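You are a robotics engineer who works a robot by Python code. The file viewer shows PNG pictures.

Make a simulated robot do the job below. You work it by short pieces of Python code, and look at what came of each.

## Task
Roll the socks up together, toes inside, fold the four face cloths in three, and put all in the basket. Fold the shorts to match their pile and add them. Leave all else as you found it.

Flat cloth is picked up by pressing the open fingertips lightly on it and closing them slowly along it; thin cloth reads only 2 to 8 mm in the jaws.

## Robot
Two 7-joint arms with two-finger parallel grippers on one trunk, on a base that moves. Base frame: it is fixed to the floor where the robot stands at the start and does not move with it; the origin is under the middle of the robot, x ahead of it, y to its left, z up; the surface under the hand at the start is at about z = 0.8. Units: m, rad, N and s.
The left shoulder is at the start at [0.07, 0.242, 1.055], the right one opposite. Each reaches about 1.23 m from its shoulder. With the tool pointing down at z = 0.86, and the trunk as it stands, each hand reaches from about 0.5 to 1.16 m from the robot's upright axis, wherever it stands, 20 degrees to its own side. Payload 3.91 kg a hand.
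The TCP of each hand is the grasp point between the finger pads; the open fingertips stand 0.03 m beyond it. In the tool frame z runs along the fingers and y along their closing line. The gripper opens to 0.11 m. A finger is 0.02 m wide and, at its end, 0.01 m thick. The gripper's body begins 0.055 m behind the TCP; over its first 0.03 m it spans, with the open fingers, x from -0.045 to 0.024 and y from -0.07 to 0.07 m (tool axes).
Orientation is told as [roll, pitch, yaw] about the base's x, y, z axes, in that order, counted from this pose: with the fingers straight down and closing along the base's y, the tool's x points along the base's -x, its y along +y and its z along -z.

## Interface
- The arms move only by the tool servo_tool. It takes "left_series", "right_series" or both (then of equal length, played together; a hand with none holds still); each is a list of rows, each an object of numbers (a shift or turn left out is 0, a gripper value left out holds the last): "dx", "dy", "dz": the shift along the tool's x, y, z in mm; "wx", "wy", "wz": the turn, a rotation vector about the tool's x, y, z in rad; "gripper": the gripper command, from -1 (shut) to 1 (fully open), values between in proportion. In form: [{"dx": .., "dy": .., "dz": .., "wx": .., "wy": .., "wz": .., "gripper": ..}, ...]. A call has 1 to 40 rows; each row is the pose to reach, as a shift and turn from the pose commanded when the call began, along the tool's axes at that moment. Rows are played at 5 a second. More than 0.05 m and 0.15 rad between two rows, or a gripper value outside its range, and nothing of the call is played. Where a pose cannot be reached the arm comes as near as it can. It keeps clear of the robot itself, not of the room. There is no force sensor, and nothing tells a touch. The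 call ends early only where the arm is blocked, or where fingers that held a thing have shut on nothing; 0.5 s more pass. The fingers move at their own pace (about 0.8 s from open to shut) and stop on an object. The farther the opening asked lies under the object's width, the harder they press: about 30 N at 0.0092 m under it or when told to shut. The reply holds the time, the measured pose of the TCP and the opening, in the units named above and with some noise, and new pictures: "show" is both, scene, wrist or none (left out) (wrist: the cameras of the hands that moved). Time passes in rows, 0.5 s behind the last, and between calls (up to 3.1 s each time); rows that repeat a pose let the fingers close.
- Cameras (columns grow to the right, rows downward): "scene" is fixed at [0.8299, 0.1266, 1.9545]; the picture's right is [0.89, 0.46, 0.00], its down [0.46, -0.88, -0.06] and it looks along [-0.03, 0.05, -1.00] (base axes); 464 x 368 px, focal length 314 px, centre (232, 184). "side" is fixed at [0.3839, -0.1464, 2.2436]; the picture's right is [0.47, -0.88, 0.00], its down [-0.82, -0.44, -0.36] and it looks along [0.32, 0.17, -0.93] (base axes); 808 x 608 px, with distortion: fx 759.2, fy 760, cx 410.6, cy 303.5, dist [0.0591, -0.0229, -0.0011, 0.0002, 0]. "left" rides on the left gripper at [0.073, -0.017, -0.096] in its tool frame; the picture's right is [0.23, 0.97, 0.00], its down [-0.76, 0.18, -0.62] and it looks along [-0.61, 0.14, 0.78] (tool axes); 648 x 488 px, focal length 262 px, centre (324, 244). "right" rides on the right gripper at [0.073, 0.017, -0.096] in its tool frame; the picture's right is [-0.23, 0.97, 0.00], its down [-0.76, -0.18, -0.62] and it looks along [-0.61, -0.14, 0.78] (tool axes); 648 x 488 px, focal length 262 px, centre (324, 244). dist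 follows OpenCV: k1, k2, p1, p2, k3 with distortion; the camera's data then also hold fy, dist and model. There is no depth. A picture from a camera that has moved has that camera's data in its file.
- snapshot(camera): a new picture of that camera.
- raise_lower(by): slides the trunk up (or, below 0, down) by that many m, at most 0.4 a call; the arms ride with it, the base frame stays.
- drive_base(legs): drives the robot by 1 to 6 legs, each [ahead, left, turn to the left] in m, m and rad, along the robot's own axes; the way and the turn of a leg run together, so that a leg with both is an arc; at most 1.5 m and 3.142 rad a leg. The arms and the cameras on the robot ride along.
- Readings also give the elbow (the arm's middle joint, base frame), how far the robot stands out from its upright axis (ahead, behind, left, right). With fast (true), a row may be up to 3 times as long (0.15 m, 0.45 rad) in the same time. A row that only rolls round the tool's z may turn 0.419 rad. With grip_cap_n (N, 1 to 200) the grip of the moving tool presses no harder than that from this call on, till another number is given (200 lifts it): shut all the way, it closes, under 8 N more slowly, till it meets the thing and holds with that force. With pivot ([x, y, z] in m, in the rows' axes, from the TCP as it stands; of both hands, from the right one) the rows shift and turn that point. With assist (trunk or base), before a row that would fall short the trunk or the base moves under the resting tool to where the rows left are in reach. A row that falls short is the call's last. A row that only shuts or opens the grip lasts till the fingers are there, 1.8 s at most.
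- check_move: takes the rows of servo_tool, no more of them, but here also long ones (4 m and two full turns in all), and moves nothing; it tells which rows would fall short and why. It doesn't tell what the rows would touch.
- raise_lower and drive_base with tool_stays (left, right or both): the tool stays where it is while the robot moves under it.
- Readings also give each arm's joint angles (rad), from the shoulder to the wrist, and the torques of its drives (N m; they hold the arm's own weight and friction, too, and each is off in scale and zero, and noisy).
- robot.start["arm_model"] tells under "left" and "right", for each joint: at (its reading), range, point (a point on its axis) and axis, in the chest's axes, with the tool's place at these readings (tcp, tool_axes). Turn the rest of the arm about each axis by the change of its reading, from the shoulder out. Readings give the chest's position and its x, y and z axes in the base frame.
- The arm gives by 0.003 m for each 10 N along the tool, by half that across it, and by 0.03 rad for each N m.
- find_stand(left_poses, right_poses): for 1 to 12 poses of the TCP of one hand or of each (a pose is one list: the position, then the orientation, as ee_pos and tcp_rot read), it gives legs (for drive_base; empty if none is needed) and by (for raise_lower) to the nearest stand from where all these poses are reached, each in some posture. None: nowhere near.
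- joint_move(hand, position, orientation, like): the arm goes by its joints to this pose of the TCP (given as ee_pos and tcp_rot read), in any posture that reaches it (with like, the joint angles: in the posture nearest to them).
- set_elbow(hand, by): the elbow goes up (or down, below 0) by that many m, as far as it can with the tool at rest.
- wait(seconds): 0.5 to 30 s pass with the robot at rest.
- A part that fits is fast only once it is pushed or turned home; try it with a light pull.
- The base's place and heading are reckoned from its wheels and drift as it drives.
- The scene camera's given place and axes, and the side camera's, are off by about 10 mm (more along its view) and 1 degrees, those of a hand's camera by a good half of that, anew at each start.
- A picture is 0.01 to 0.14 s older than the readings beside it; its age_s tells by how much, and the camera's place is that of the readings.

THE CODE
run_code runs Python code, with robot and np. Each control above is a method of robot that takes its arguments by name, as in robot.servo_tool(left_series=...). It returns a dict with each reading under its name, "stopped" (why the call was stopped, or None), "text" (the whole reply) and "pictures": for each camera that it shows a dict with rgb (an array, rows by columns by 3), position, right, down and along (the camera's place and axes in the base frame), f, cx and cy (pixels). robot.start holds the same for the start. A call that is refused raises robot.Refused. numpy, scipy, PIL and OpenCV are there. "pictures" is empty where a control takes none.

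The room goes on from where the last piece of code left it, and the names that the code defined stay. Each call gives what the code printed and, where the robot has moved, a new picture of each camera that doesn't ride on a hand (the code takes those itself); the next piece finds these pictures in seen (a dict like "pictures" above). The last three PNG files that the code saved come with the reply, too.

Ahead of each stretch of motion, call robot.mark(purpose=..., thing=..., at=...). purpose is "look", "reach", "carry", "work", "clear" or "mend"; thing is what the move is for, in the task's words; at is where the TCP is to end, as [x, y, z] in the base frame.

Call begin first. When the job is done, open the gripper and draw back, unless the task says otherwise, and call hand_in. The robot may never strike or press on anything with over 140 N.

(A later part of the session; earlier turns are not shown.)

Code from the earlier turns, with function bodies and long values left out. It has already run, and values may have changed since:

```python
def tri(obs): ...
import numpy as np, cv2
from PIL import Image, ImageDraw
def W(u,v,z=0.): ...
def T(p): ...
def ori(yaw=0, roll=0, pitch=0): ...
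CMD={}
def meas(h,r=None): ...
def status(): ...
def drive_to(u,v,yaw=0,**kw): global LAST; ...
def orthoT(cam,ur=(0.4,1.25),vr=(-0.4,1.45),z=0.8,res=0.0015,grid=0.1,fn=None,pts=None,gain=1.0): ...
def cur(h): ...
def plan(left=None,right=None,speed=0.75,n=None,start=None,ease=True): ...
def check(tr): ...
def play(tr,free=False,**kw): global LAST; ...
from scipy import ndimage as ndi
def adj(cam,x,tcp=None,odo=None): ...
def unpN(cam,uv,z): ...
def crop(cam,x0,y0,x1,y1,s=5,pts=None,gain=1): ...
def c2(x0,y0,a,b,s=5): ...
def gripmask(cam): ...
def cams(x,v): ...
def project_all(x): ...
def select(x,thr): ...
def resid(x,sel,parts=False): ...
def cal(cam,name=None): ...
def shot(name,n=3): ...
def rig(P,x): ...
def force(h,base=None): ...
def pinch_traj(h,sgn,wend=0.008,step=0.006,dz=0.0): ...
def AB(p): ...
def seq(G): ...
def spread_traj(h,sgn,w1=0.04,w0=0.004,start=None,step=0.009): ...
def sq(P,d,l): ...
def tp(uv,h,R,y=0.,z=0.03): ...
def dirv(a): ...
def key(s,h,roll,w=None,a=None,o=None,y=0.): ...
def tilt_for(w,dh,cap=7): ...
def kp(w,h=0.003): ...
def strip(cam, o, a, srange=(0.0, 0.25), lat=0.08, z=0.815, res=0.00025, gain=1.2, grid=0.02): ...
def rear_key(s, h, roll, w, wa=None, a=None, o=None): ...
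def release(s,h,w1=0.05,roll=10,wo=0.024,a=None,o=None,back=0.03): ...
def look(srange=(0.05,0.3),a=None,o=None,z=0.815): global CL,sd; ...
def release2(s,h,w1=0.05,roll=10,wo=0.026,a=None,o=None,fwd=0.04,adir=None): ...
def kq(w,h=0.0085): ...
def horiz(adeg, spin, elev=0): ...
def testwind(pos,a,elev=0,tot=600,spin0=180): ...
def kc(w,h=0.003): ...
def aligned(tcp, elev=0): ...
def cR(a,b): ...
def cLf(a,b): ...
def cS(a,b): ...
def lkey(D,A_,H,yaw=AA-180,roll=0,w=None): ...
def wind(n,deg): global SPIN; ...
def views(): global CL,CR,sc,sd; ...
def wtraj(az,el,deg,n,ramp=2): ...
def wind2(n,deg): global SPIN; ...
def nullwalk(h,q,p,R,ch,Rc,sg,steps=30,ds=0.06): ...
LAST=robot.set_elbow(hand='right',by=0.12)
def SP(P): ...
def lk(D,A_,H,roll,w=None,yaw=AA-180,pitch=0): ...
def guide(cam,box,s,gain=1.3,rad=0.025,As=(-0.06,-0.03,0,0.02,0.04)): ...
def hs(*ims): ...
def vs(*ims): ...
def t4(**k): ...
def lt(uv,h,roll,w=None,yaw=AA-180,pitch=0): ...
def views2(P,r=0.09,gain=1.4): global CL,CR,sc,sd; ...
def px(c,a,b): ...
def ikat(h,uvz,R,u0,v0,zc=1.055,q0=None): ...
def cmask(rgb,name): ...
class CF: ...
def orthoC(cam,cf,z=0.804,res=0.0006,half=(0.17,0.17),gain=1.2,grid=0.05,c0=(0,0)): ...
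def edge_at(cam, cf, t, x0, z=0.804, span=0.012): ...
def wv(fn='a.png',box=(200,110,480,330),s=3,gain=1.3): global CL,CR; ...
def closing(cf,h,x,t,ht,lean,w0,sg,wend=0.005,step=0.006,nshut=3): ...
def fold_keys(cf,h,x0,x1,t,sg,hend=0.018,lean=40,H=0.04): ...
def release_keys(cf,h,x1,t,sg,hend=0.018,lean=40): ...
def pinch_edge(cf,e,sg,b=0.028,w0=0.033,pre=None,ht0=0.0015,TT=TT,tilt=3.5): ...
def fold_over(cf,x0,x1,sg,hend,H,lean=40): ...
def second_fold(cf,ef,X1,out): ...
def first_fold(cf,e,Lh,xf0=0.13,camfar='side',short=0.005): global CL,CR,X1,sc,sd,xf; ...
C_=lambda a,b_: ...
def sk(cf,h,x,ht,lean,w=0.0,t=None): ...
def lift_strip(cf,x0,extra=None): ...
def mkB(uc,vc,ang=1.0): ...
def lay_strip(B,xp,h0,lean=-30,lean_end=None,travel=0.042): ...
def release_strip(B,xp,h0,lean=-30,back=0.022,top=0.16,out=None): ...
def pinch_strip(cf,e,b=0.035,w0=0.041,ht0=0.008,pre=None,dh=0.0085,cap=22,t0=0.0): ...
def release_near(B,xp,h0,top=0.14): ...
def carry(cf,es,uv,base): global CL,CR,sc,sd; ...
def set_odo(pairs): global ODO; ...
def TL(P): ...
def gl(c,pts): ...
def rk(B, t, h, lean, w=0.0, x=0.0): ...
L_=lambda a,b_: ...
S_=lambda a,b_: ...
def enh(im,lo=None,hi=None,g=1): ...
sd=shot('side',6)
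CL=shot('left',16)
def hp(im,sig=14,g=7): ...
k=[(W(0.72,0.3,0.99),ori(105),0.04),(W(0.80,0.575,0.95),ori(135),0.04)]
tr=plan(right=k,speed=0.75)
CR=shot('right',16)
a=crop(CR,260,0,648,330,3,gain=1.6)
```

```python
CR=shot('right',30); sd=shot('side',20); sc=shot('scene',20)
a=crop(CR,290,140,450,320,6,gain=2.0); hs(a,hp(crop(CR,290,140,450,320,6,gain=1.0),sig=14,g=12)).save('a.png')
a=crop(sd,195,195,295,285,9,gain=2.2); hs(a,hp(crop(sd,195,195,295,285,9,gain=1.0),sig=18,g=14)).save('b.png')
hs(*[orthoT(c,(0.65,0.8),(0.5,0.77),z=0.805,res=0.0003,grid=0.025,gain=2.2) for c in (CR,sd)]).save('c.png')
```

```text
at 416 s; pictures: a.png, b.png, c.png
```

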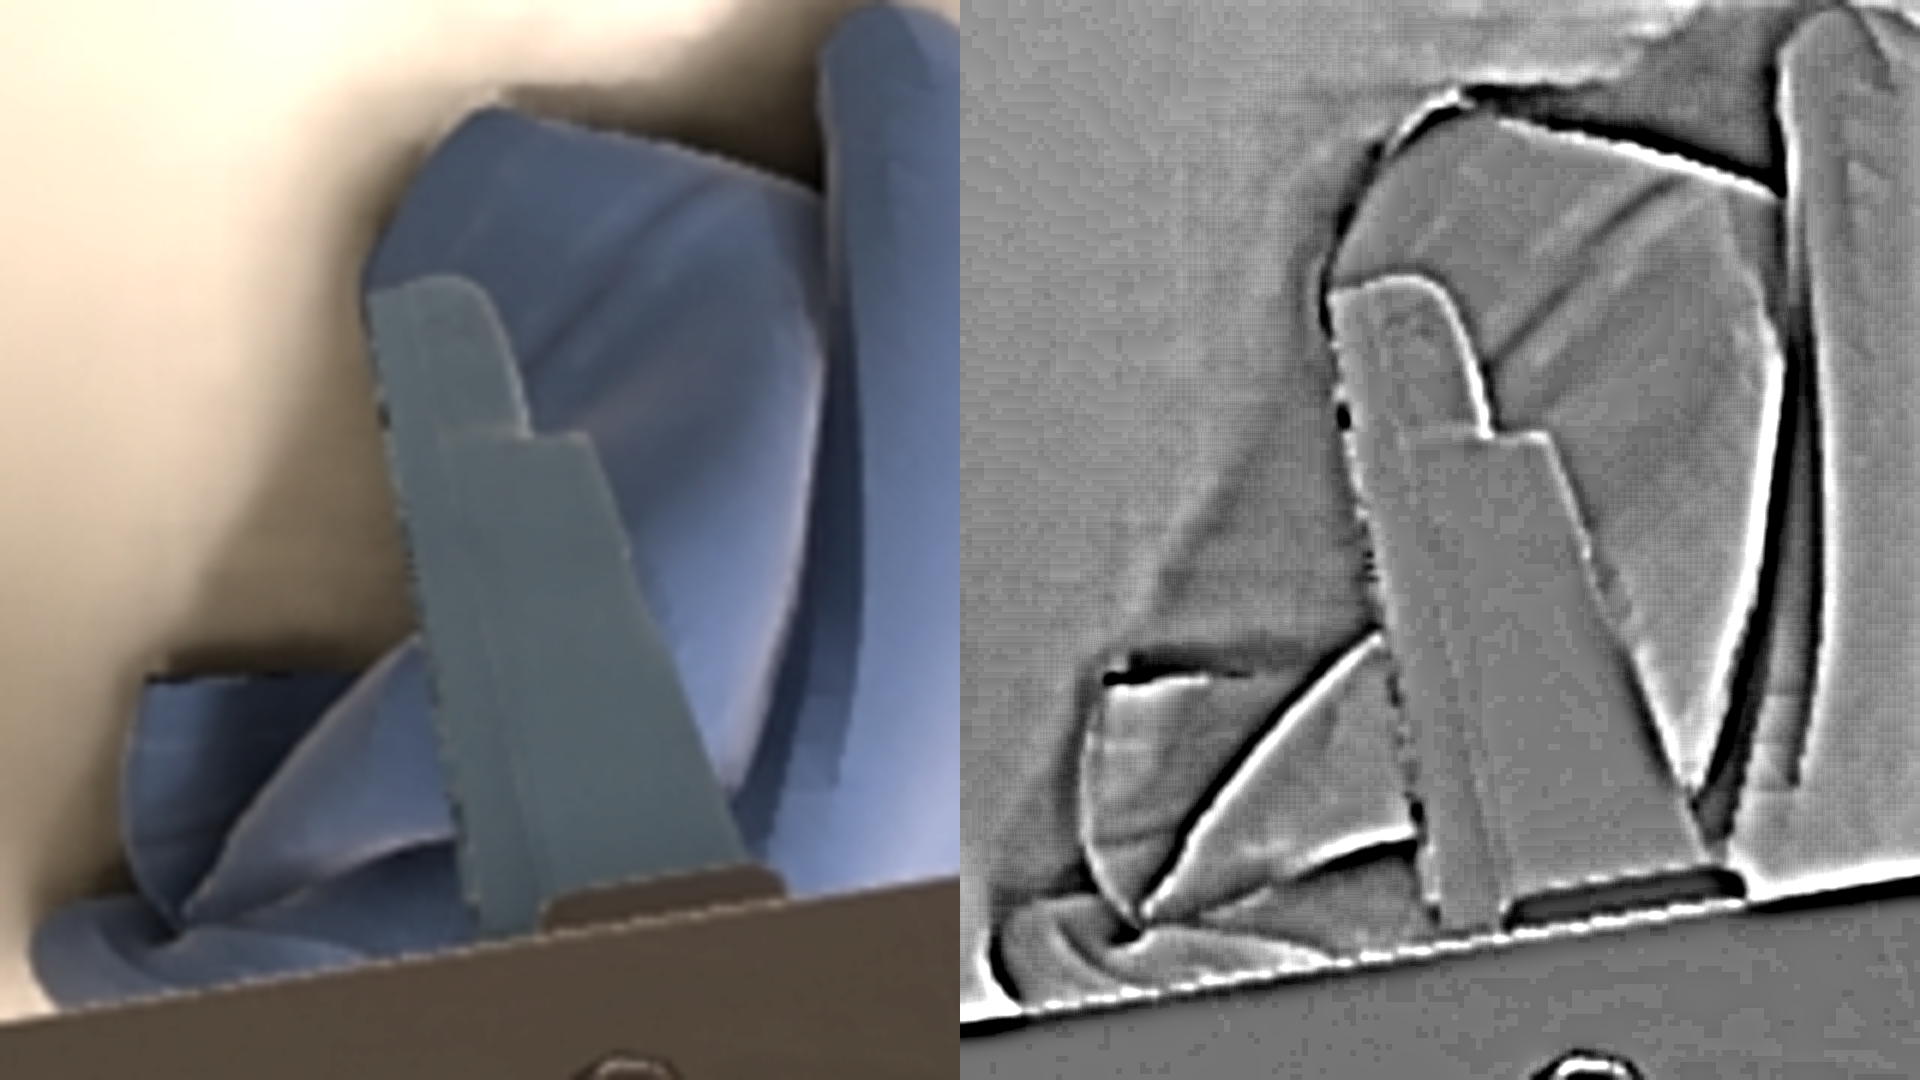

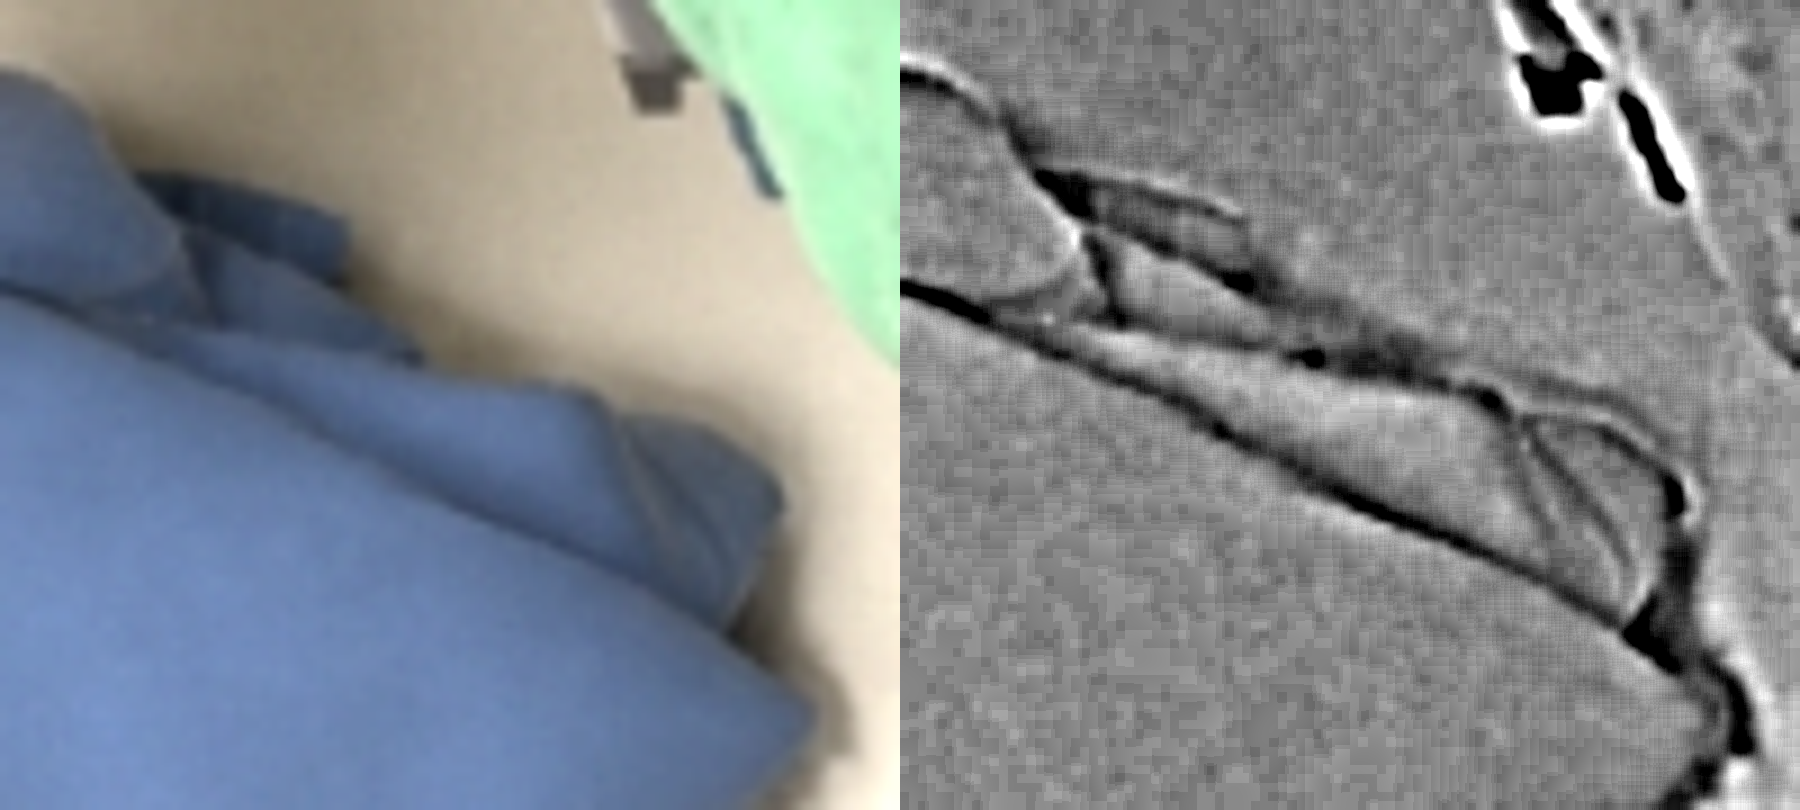

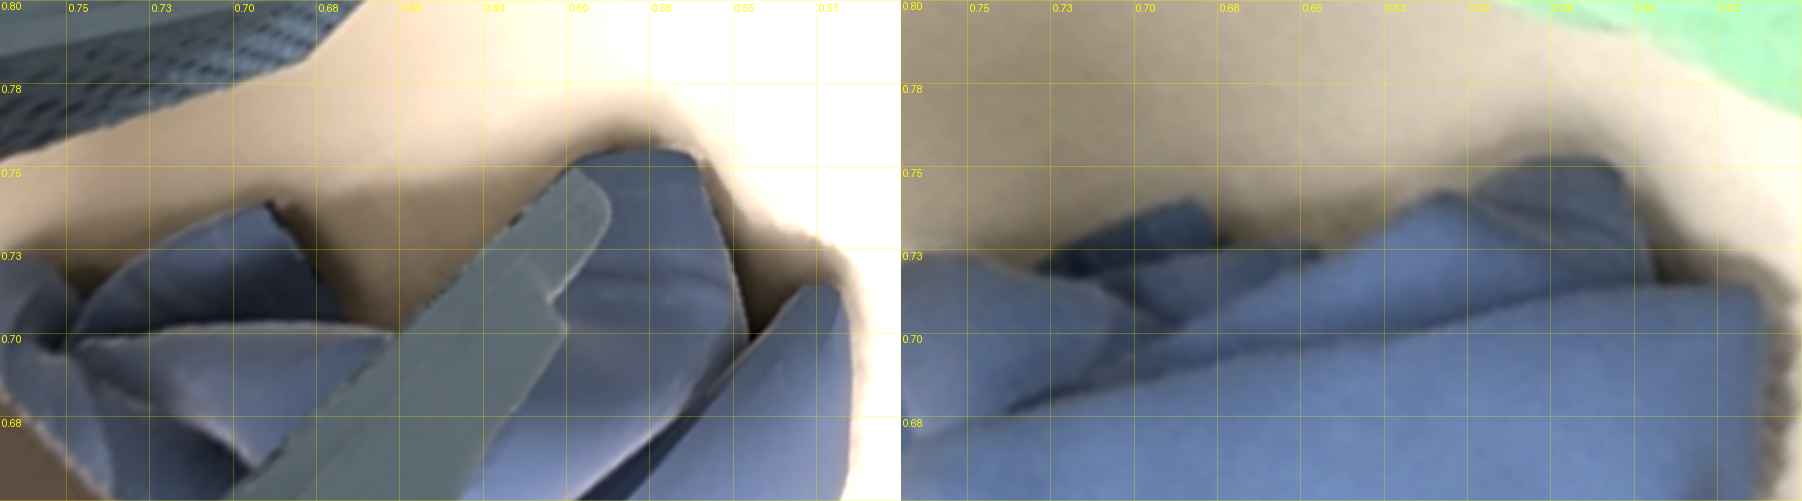

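```python
R_=lambda a,b_:(CR,*c2(290,140,a,b_,6)); S_=lambda a,b_:(sd,*c2(195,195,a,b_,9))
for nm,o in dict(D=[R_(495,105),S_(780,497)],Dseam=[R_(722,183),S_(735,590)],Dwaist=[R_(365,270),S_(690,425)],C=[R_(147,682),S_(348,218)],Cside=[R_(125,790),S_(235,180)],Ctuck=[R_(183,912),S_(150,185)],foldend=[R_(420,635),S_(420,357)],legtip=[R_(880,8),S_(812,715)]).items():
    P,e_=tri(o); print(nm,T(P).round(3),np.round(e_,1))
```

```text
D [0.751 0.561 0.799] [1.7 0.8]
Dseam [0.721 0.547 0.818] [3.8 1.6]
Dwaist [0.752 0.592 0.798] [4.  1.9]
C [0.741 0.684 0.81 ] [2.2 1.3]
Cside [0.732 0.709 0.813] [2.  1.2]
Ctuck [0.714 0.713 0.834] [3.  1.8]
foldend [0.717 0.632 0.836] [1.6 0.9]
legtip [0.712 0.517 0.804] [2.8 1.2]
at 416 s; pictures: none, as the robot has not moved
```

```python
def pinch1(h,F,sg,b=0.028,w0=0.034,ht0=0.0008,tilt=2.5,pre=None,thing='shorts',hover=0.05,wend=0.004,do=True):
    # F: frame with origin on the cloth's edge; the cloth lies on the sg side of d
    ks=(pre or [])+[F.key(h,sg*b,0,hover,-tilt*sg,w0,sg),F.key(h,sg*b,0,0.011+ht0,-tilt*sg,w0,sg)]
    tr=plan(**{h:ks},speed=0.7)
    tr[h]+=[F.key(h,sg*b,0,ht0+d_,-tilt*sg,w0,sg) for d_ in (0.004,0,0)]
    cl=closing(F,h,sg*b,0,ht0,-tilt*sg,w0,sg,wend=wend)
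    robot.mark(purpose='reach',thing=thing,at=cl[-1][0].tolist())
    if do: tr[h]+=cl
    ok=play(tr); print('pinch',h,LAST[h+'_gripper_width'],round((meas(h)[0]-CMD[h][0])[2]*1000,1),LAST[h+'_elbow'][2]); return cl
FD=mkB(0.7555,0.578,ang=8)
cl=pinch1('right',FD,-1,b=0.030,w0=0.036,do=False,hover=0.06)
CR=shot('right',4); crop(CR,180,80,480,320,4,gain=1.5).save('a.png')
```

```text
pinch right 0.0352 5.0 1.142
at 419 s; pictures: scene, side, a.png
```

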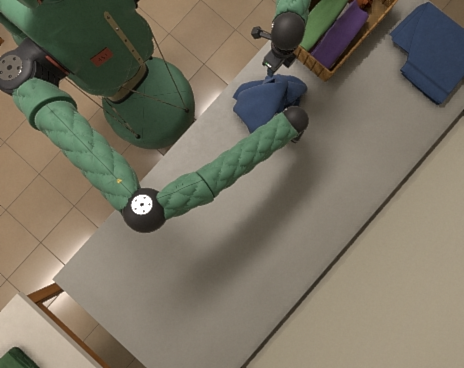

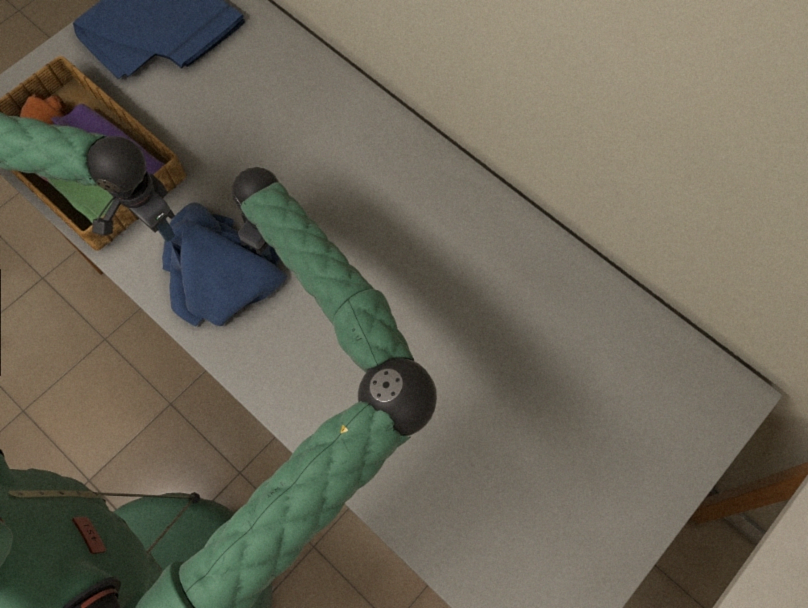

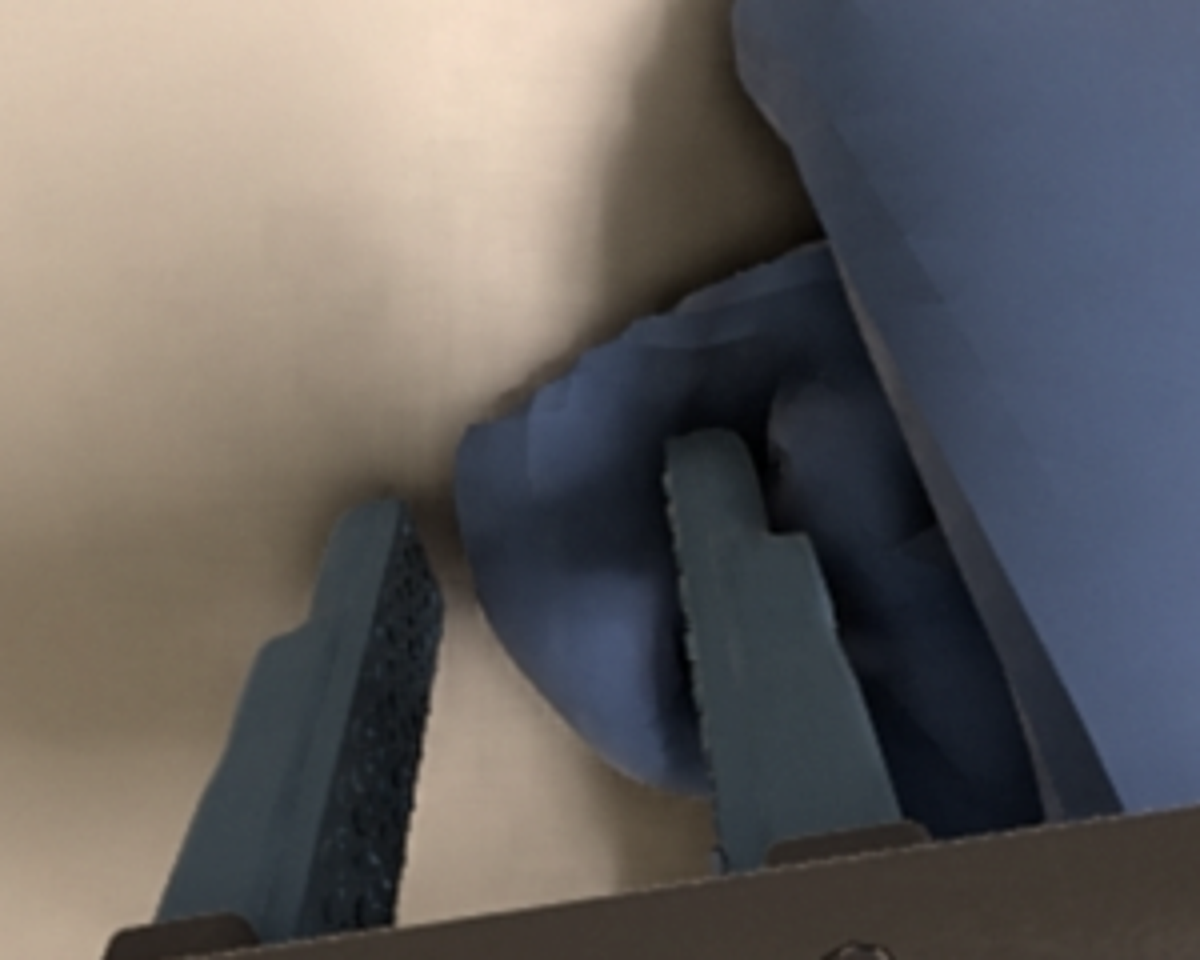

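```python
h='right'
tr={h:[FD.key(h,-0.030,0,0.0035,6.5,0.036,-1)]+closing(FD,h,-0.030,0,0.0035,6.5,0.036,-1,wend=0.006)}
robot.mark(purpose='reach',thing='shorts',at=tr[h][-1][0].tolist())
play(tr); status()
CR=shot('right',4); crop(CR,180,80,480,320,4,gain=1.5).save('a.png')
```

```text
left T [0.604 0.703 0.989] err mm [ 0.2  2.9 -0.8] rot err [-0.002  0.001 -0.   ] w 0.0493 q [ 2.14  1.14 -1.94  2.23  1.84 -1.55  1.04]
right T [0.733 0.576 0.836] err mm [0.4 1.5 3.3] rot err [ 0.003 -0.002  0.003] w 0.0068 q [ 1.74  0.14 -1.82  1.56  1.84 -1.39 -0.42]
clock 420.3 stopped None chest [0.009 0.437 1.055]
at 420 s; pictures: scene, side, a.png
```

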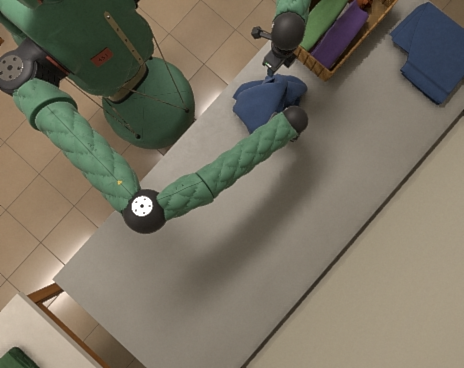

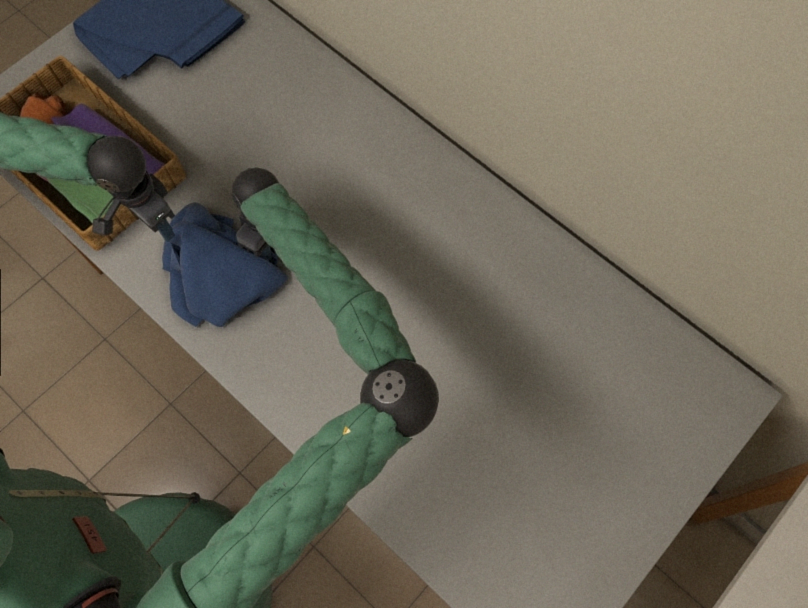

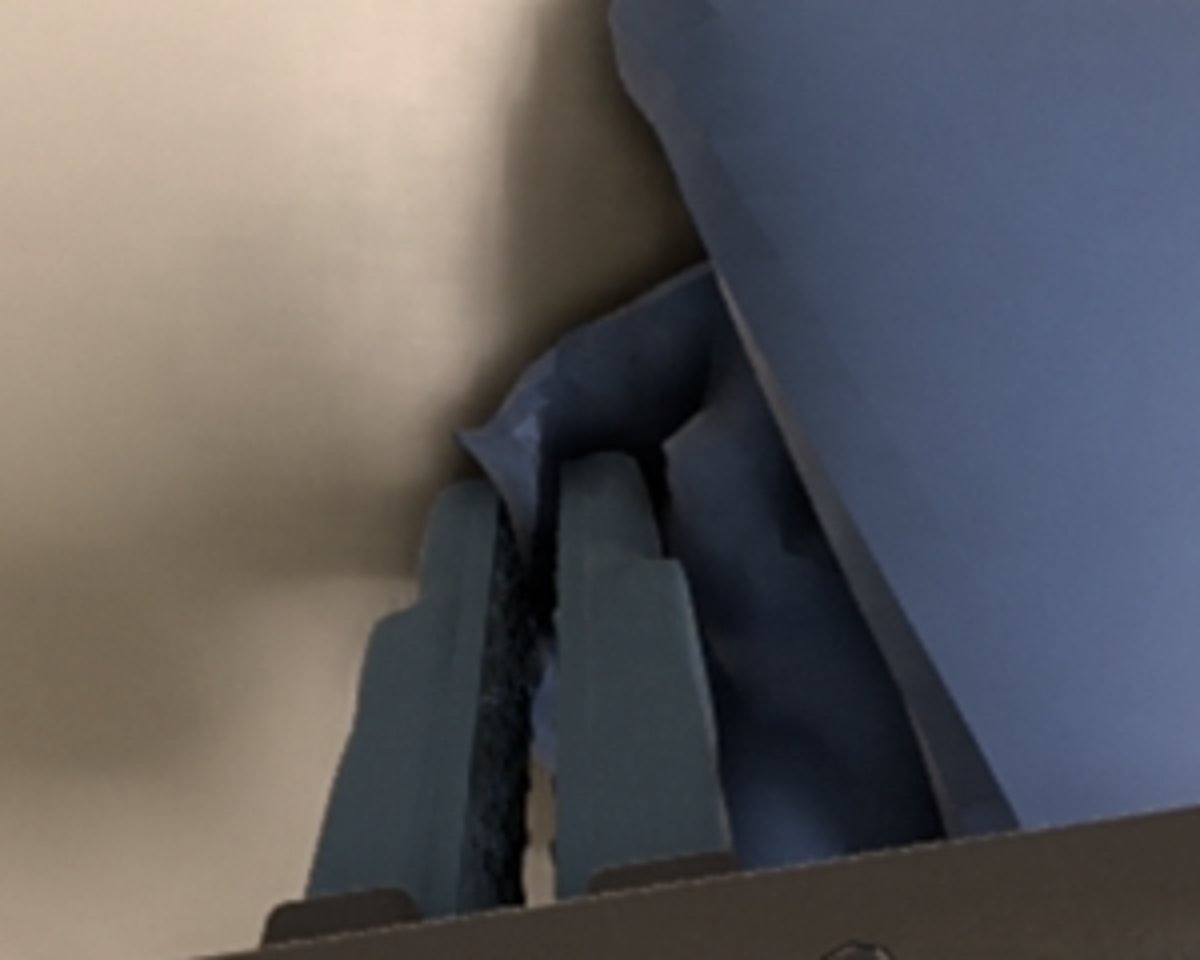

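```python
kr=[(W(0.745,0.565,0.88),ori(96),0.0),(W(0.78,0.48,0.93),ori(92),0.0),(W(0.80,0.39,0.95),ori(88),0.0)]
kl=[(W(0.70,0.76,0.99),ori(-60),0.04),(W(0.76,0.74,0.96),ori(-115),0.036)]
tr=plan(left=kl,right=kr,speed=0.75); check(tr)
robot.mark(purpose='work',thing='shorts',at=kr[-1][0].tolist())
play(tr); status()
CL=shot('left',8);CR=shot('right',8);sd=shot('side',8); sc=shot('scene',8)
hs(crop(CL,100,0,500,330,2,gain=1.3),crop(CR,150,60,550,390,2,gain=1.5)).save('a.png')
hs(*[orthoT(c,(0.47,0.92),(0.3,0.85),z=0.82,res=0.0007,grid=0.05,gain=1.7) for c in (sd,sc)]).save('b.png')
```

```text
every row is in reach
left T [0.76  0.741 0.96 ] err mm [-0.4  0.9  0.1] rot err [0.    0.    0.002] w 0.0373 q [ 1.96  1.04 -1.87  1.88  1.76 -1.55 -1.13]
right T [0.8   0.391 0.95 ] err mm [-0.3  1.1  0. ] rot err [-0.002  0.006 -0.002] w 0.0062 q [ 1.88  0.42 -1.82  1.63  1.84 -1.44 -0.45]
clock 425.0 stopped None chest [0.01  0.435 1.055]
at 425 s; pictures: scene, side, a.png, b.png
```

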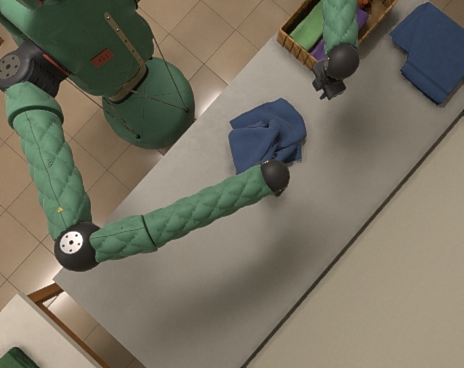

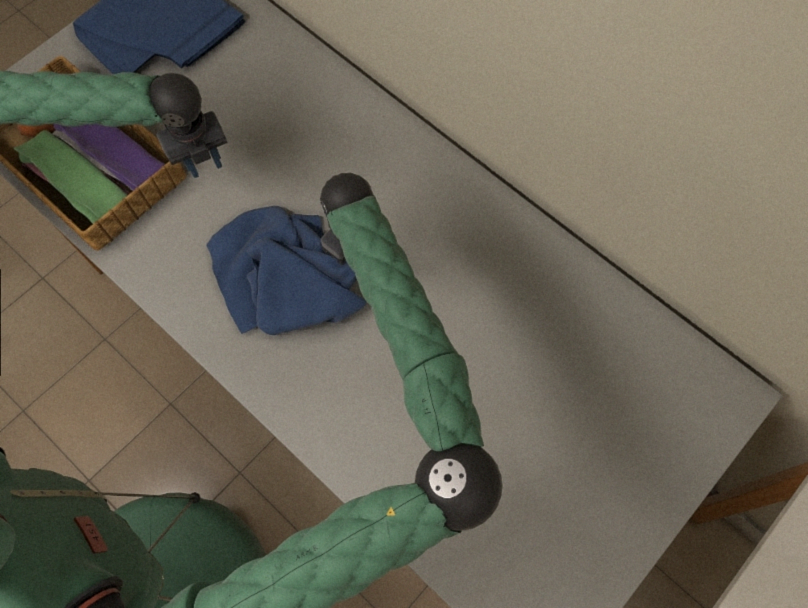

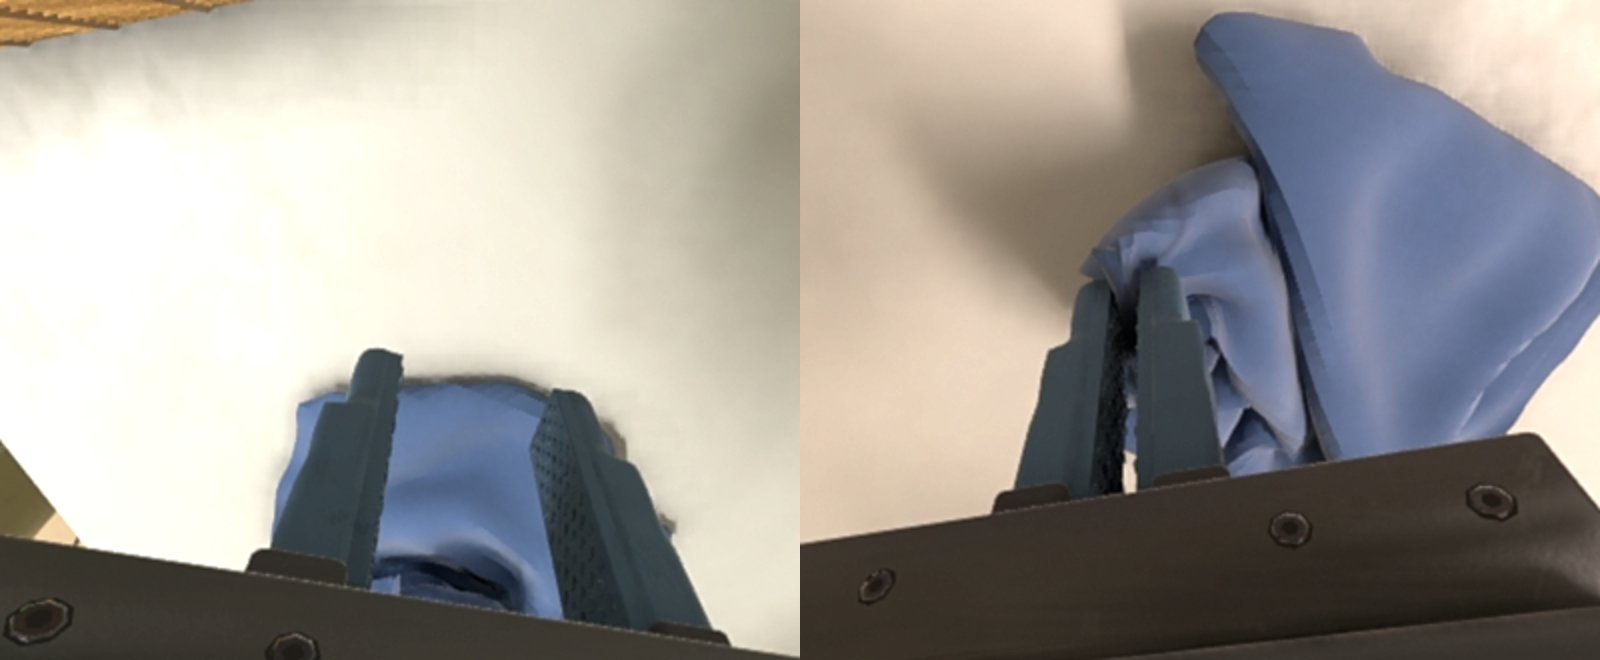

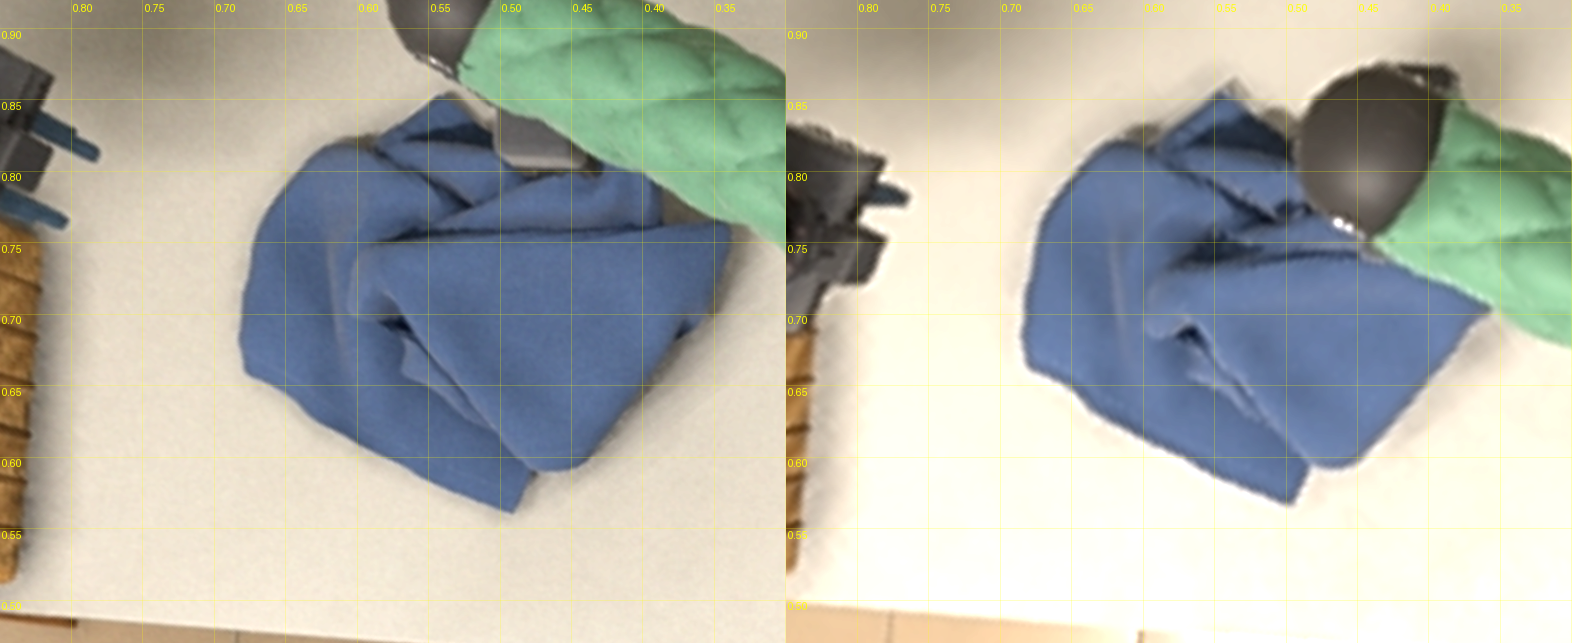

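```python
kl=[(W(0.84,0.62,0.94),ori(-128),0.036),(W(0.85,0.545,0.895),ori(-135),0.036)]
tr=plan(left=kl,speed=0.7); check(tr)
robot.mark(purpose='reach',thing='shorts',at=kl[-1][0].tolist())
play(tr); status()
CL=shot('left',12)
crop(CL,160,40,500,330,3,gain=1.5).save('a.png')
orthoT(CL,(0.76,0.9),(0.46,0.64),z=0.805,res=0.0002,grid=0.02,gain=1.7).save('b.png')
```

```text
every row is in reach
left T [0.85  0.546 0.895] err mm [-0.2  0.9 -0.3] rot err [-0.004 -0.     0.   ] w 0.0373 q [ 1.82  0.66 -1.86  1.65  1.75 -1.42 -1.35]
right T [0.8   0.391 0.95 ] err mm [-0.4  1.  -0.5] rot err [-0.002  0.006 -0.002] w 0.0062 q [ 1.88  0.42 -1.82  1.63  1.84 -1.44 -0.44]
clock 426.9 stopped None chest [0.012 0.433 1.055]
at 427 s; pictures: scene, side, a.png, b.png
```

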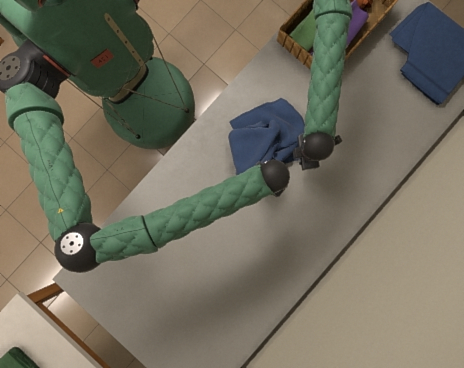

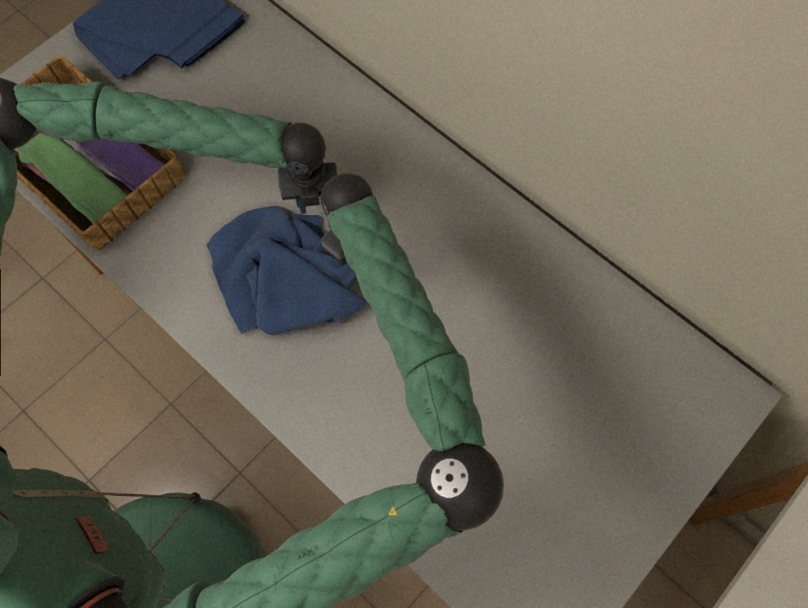

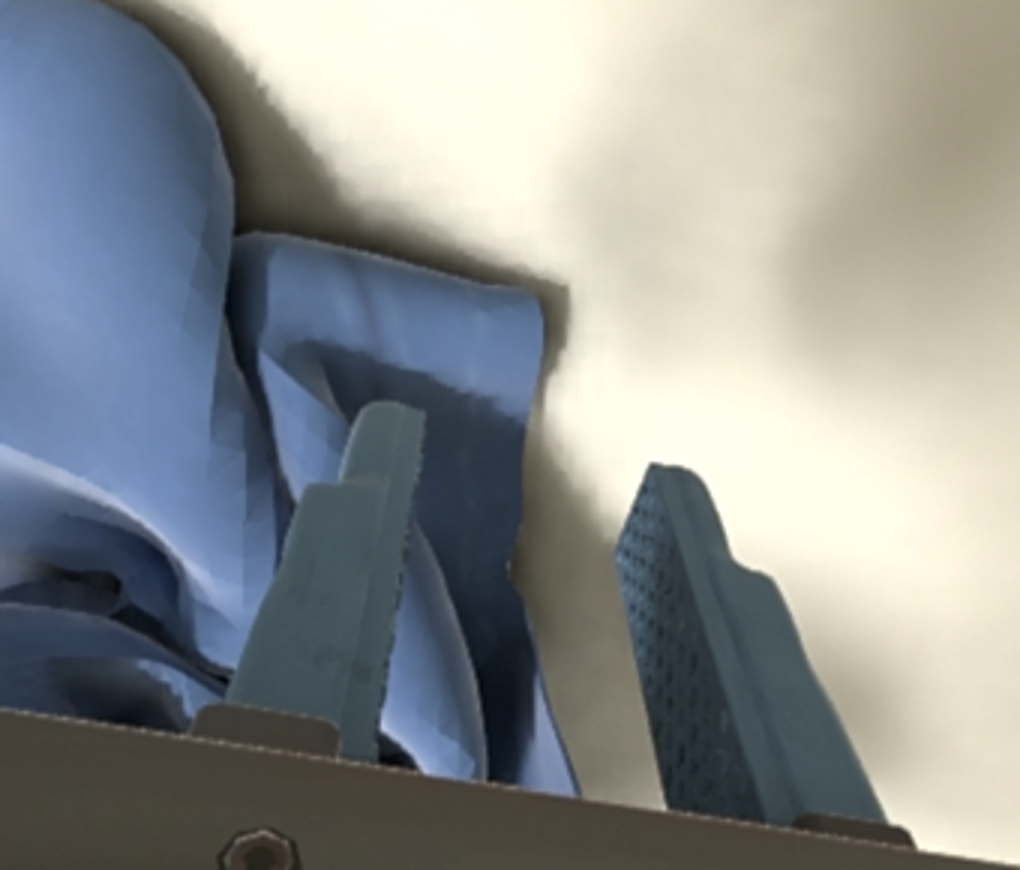

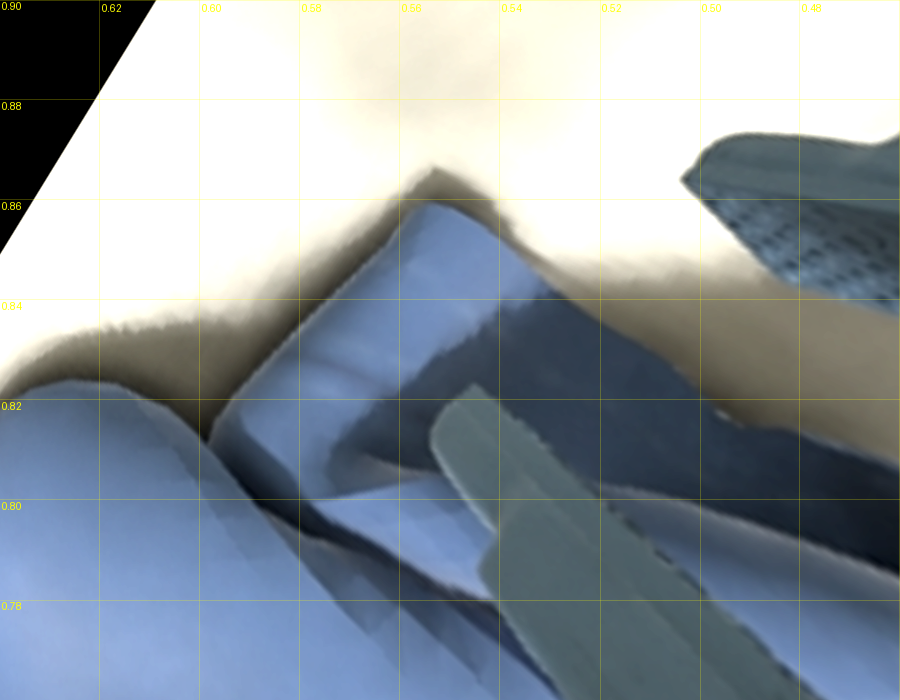

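```python
import inspect
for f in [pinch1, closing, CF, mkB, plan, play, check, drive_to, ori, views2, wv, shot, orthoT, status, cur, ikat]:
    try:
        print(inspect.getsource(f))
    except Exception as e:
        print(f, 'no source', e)
status()
```

```text
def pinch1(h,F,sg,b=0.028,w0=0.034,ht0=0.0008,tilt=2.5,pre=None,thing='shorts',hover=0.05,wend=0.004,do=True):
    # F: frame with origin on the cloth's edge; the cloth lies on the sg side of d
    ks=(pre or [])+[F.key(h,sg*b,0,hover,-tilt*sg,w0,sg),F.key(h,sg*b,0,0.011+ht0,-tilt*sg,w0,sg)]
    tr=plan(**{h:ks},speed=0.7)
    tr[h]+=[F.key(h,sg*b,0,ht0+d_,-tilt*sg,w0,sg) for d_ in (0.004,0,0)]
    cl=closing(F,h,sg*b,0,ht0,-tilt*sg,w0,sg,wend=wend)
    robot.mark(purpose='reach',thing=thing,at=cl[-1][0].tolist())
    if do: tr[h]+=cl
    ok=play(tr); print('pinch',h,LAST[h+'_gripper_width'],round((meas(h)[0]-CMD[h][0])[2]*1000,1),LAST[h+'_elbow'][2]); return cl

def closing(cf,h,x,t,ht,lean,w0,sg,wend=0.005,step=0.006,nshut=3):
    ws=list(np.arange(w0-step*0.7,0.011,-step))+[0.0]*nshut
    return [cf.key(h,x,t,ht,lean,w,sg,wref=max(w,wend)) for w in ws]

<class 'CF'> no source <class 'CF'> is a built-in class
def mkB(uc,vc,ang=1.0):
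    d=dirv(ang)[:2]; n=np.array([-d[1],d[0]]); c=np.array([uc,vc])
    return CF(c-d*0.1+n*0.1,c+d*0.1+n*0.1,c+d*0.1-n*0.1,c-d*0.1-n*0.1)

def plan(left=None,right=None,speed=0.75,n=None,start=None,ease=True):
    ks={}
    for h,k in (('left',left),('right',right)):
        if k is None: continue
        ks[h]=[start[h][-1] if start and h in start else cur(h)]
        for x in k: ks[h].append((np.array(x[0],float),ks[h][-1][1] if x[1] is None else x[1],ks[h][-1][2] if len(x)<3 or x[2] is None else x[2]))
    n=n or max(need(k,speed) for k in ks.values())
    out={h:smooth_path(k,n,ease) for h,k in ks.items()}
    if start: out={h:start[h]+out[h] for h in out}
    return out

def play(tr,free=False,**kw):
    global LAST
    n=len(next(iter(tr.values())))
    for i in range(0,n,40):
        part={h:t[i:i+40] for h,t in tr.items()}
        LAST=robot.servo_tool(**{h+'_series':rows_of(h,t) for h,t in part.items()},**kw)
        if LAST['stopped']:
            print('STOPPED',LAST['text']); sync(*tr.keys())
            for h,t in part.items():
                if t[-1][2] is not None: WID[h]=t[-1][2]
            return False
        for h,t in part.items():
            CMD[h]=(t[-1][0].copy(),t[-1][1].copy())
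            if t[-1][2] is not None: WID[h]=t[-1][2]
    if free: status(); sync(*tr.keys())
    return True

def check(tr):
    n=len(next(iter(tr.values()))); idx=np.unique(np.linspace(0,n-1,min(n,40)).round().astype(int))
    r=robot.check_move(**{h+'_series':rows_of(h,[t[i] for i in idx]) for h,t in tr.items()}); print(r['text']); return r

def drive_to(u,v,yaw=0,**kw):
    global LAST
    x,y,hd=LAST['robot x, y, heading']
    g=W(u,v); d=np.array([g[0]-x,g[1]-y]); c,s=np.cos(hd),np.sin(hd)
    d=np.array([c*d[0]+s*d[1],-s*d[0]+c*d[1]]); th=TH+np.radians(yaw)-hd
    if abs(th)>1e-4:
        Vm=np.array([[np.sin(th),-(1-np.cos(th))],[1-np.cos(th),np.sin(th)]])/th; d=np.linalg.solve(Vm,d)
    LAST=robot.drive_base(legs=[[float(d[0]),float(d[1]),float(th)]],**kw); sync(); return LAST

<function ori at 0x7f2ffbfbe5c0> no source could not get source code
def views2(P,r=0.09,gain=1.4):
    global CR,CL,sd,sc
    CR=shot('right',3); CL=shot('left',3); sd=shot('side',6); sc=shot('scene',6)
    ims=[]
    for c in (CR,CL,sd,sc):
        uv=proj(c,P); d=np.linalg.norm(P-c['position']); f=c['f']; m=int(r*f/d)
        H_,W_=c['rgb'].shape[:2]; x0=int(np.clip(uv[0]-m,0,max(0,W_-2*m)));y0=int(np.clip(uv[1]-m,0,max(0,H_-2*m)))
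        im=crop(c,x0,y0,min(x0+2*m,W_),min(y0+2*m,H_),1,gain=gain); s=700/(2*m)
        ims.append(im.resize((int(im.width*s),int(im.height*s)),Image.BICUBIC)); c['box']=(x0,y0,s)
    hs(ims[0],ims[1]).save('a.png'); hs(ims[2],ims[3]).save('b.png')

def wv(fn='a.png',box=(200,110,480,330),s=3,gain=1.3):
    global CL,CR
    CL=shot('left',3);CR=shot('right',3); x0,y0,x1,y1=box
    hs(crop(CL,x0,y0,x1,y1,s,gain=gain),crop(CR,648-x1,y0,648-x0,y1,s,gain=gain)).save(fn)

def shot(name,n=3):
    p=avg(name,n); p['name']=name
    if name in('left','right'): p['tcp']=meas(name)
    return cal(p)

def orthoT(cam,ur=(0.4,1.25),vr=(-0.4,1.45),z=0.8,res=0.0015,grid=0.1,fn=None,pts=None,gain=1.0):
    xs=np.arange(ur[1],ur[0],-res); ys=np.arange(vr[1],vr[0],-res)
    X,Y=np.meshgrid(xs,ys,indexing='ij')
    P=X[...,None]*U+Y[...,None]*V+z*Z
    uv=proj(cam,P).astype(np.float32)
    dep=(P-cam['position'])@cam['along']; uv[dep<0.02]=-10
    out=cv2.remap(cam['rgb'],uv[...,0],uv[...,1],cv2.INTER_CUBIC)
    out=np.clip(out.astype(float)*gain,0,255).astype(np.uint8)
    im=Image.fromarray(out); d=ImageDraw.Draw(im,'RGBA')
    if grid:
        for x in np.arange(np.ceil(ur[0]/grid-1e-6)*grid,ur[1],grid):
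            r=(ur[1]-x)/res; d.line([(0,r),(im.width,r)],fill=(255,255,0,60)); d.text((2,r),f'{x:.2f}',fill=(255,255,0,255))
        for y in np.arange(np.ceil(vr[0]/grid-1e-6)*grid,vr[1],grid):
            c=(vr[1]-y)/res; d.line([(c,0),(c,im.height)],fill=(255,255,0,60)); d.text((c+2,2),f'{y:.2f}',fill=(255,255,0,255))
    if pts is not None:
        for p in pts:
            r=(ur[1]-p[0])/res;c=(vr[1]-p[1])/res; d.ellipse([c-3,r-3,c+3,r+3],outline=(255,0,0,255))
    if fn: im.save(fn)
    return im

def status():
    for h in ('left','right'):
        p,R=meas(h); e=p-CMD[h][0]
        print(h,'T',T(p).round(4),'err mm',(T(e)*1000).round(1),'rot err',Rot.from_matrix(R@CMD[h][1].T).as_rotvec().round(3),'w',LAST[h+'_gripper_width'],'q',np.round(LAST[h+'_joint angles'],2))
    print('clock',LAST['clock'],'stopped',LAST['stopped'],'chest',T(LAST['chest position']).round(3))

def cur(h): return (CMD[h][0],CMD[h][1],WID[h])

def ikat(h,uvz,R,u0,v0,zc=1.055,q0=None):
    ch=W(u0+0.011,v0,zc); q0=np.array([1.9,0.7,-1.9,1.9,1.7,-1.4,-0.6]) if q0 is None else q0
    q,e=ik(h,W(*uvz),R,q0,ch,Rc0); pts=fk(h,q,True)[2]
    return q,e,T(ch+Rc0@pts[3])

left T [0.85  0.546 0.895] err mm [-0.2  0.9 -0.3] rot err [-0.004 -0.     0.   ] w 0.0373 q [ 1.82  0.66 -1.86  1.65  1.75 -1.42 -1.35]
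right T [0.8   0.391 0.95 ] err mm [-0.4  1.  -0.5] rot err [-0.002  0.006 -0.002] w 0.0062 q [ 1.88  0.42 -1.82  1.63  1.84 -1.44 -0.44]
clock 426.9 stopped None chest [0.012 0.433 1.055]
at 427 s; pictures: none, as the robot has not moved
```

```python
sd=shot('side',6); sc=shot('scene',6); CL=shot('left',3); CR=shot('right',3)
hs(Image.fromarray(sd['rgb']),Image.fromarray(sc['rgb']).resize((767,608))).save('a.png')
hs(Image.fromarray(CL['rgb']),Image.fromarray(CR['rgb'])).save('b.png')
F=mkB(0.849,0.540,-40)
pts=[F.uv(-0.028,0),F.uv(0,0),F.uv(0.006,0)]
print(pts)
orthoT(CL,(0.72,0.94),(0.42,0.66),z=0.805,res=0.0003,grid=0.02,fn='c.png',pts=pts,gain=1.3)
```

```text
[array([0.828, 0.558]), array([0.849, 0.54 ]), array([0.854, 0.536])]
at 427 s; pictures: a.png, b.png, c.png
```

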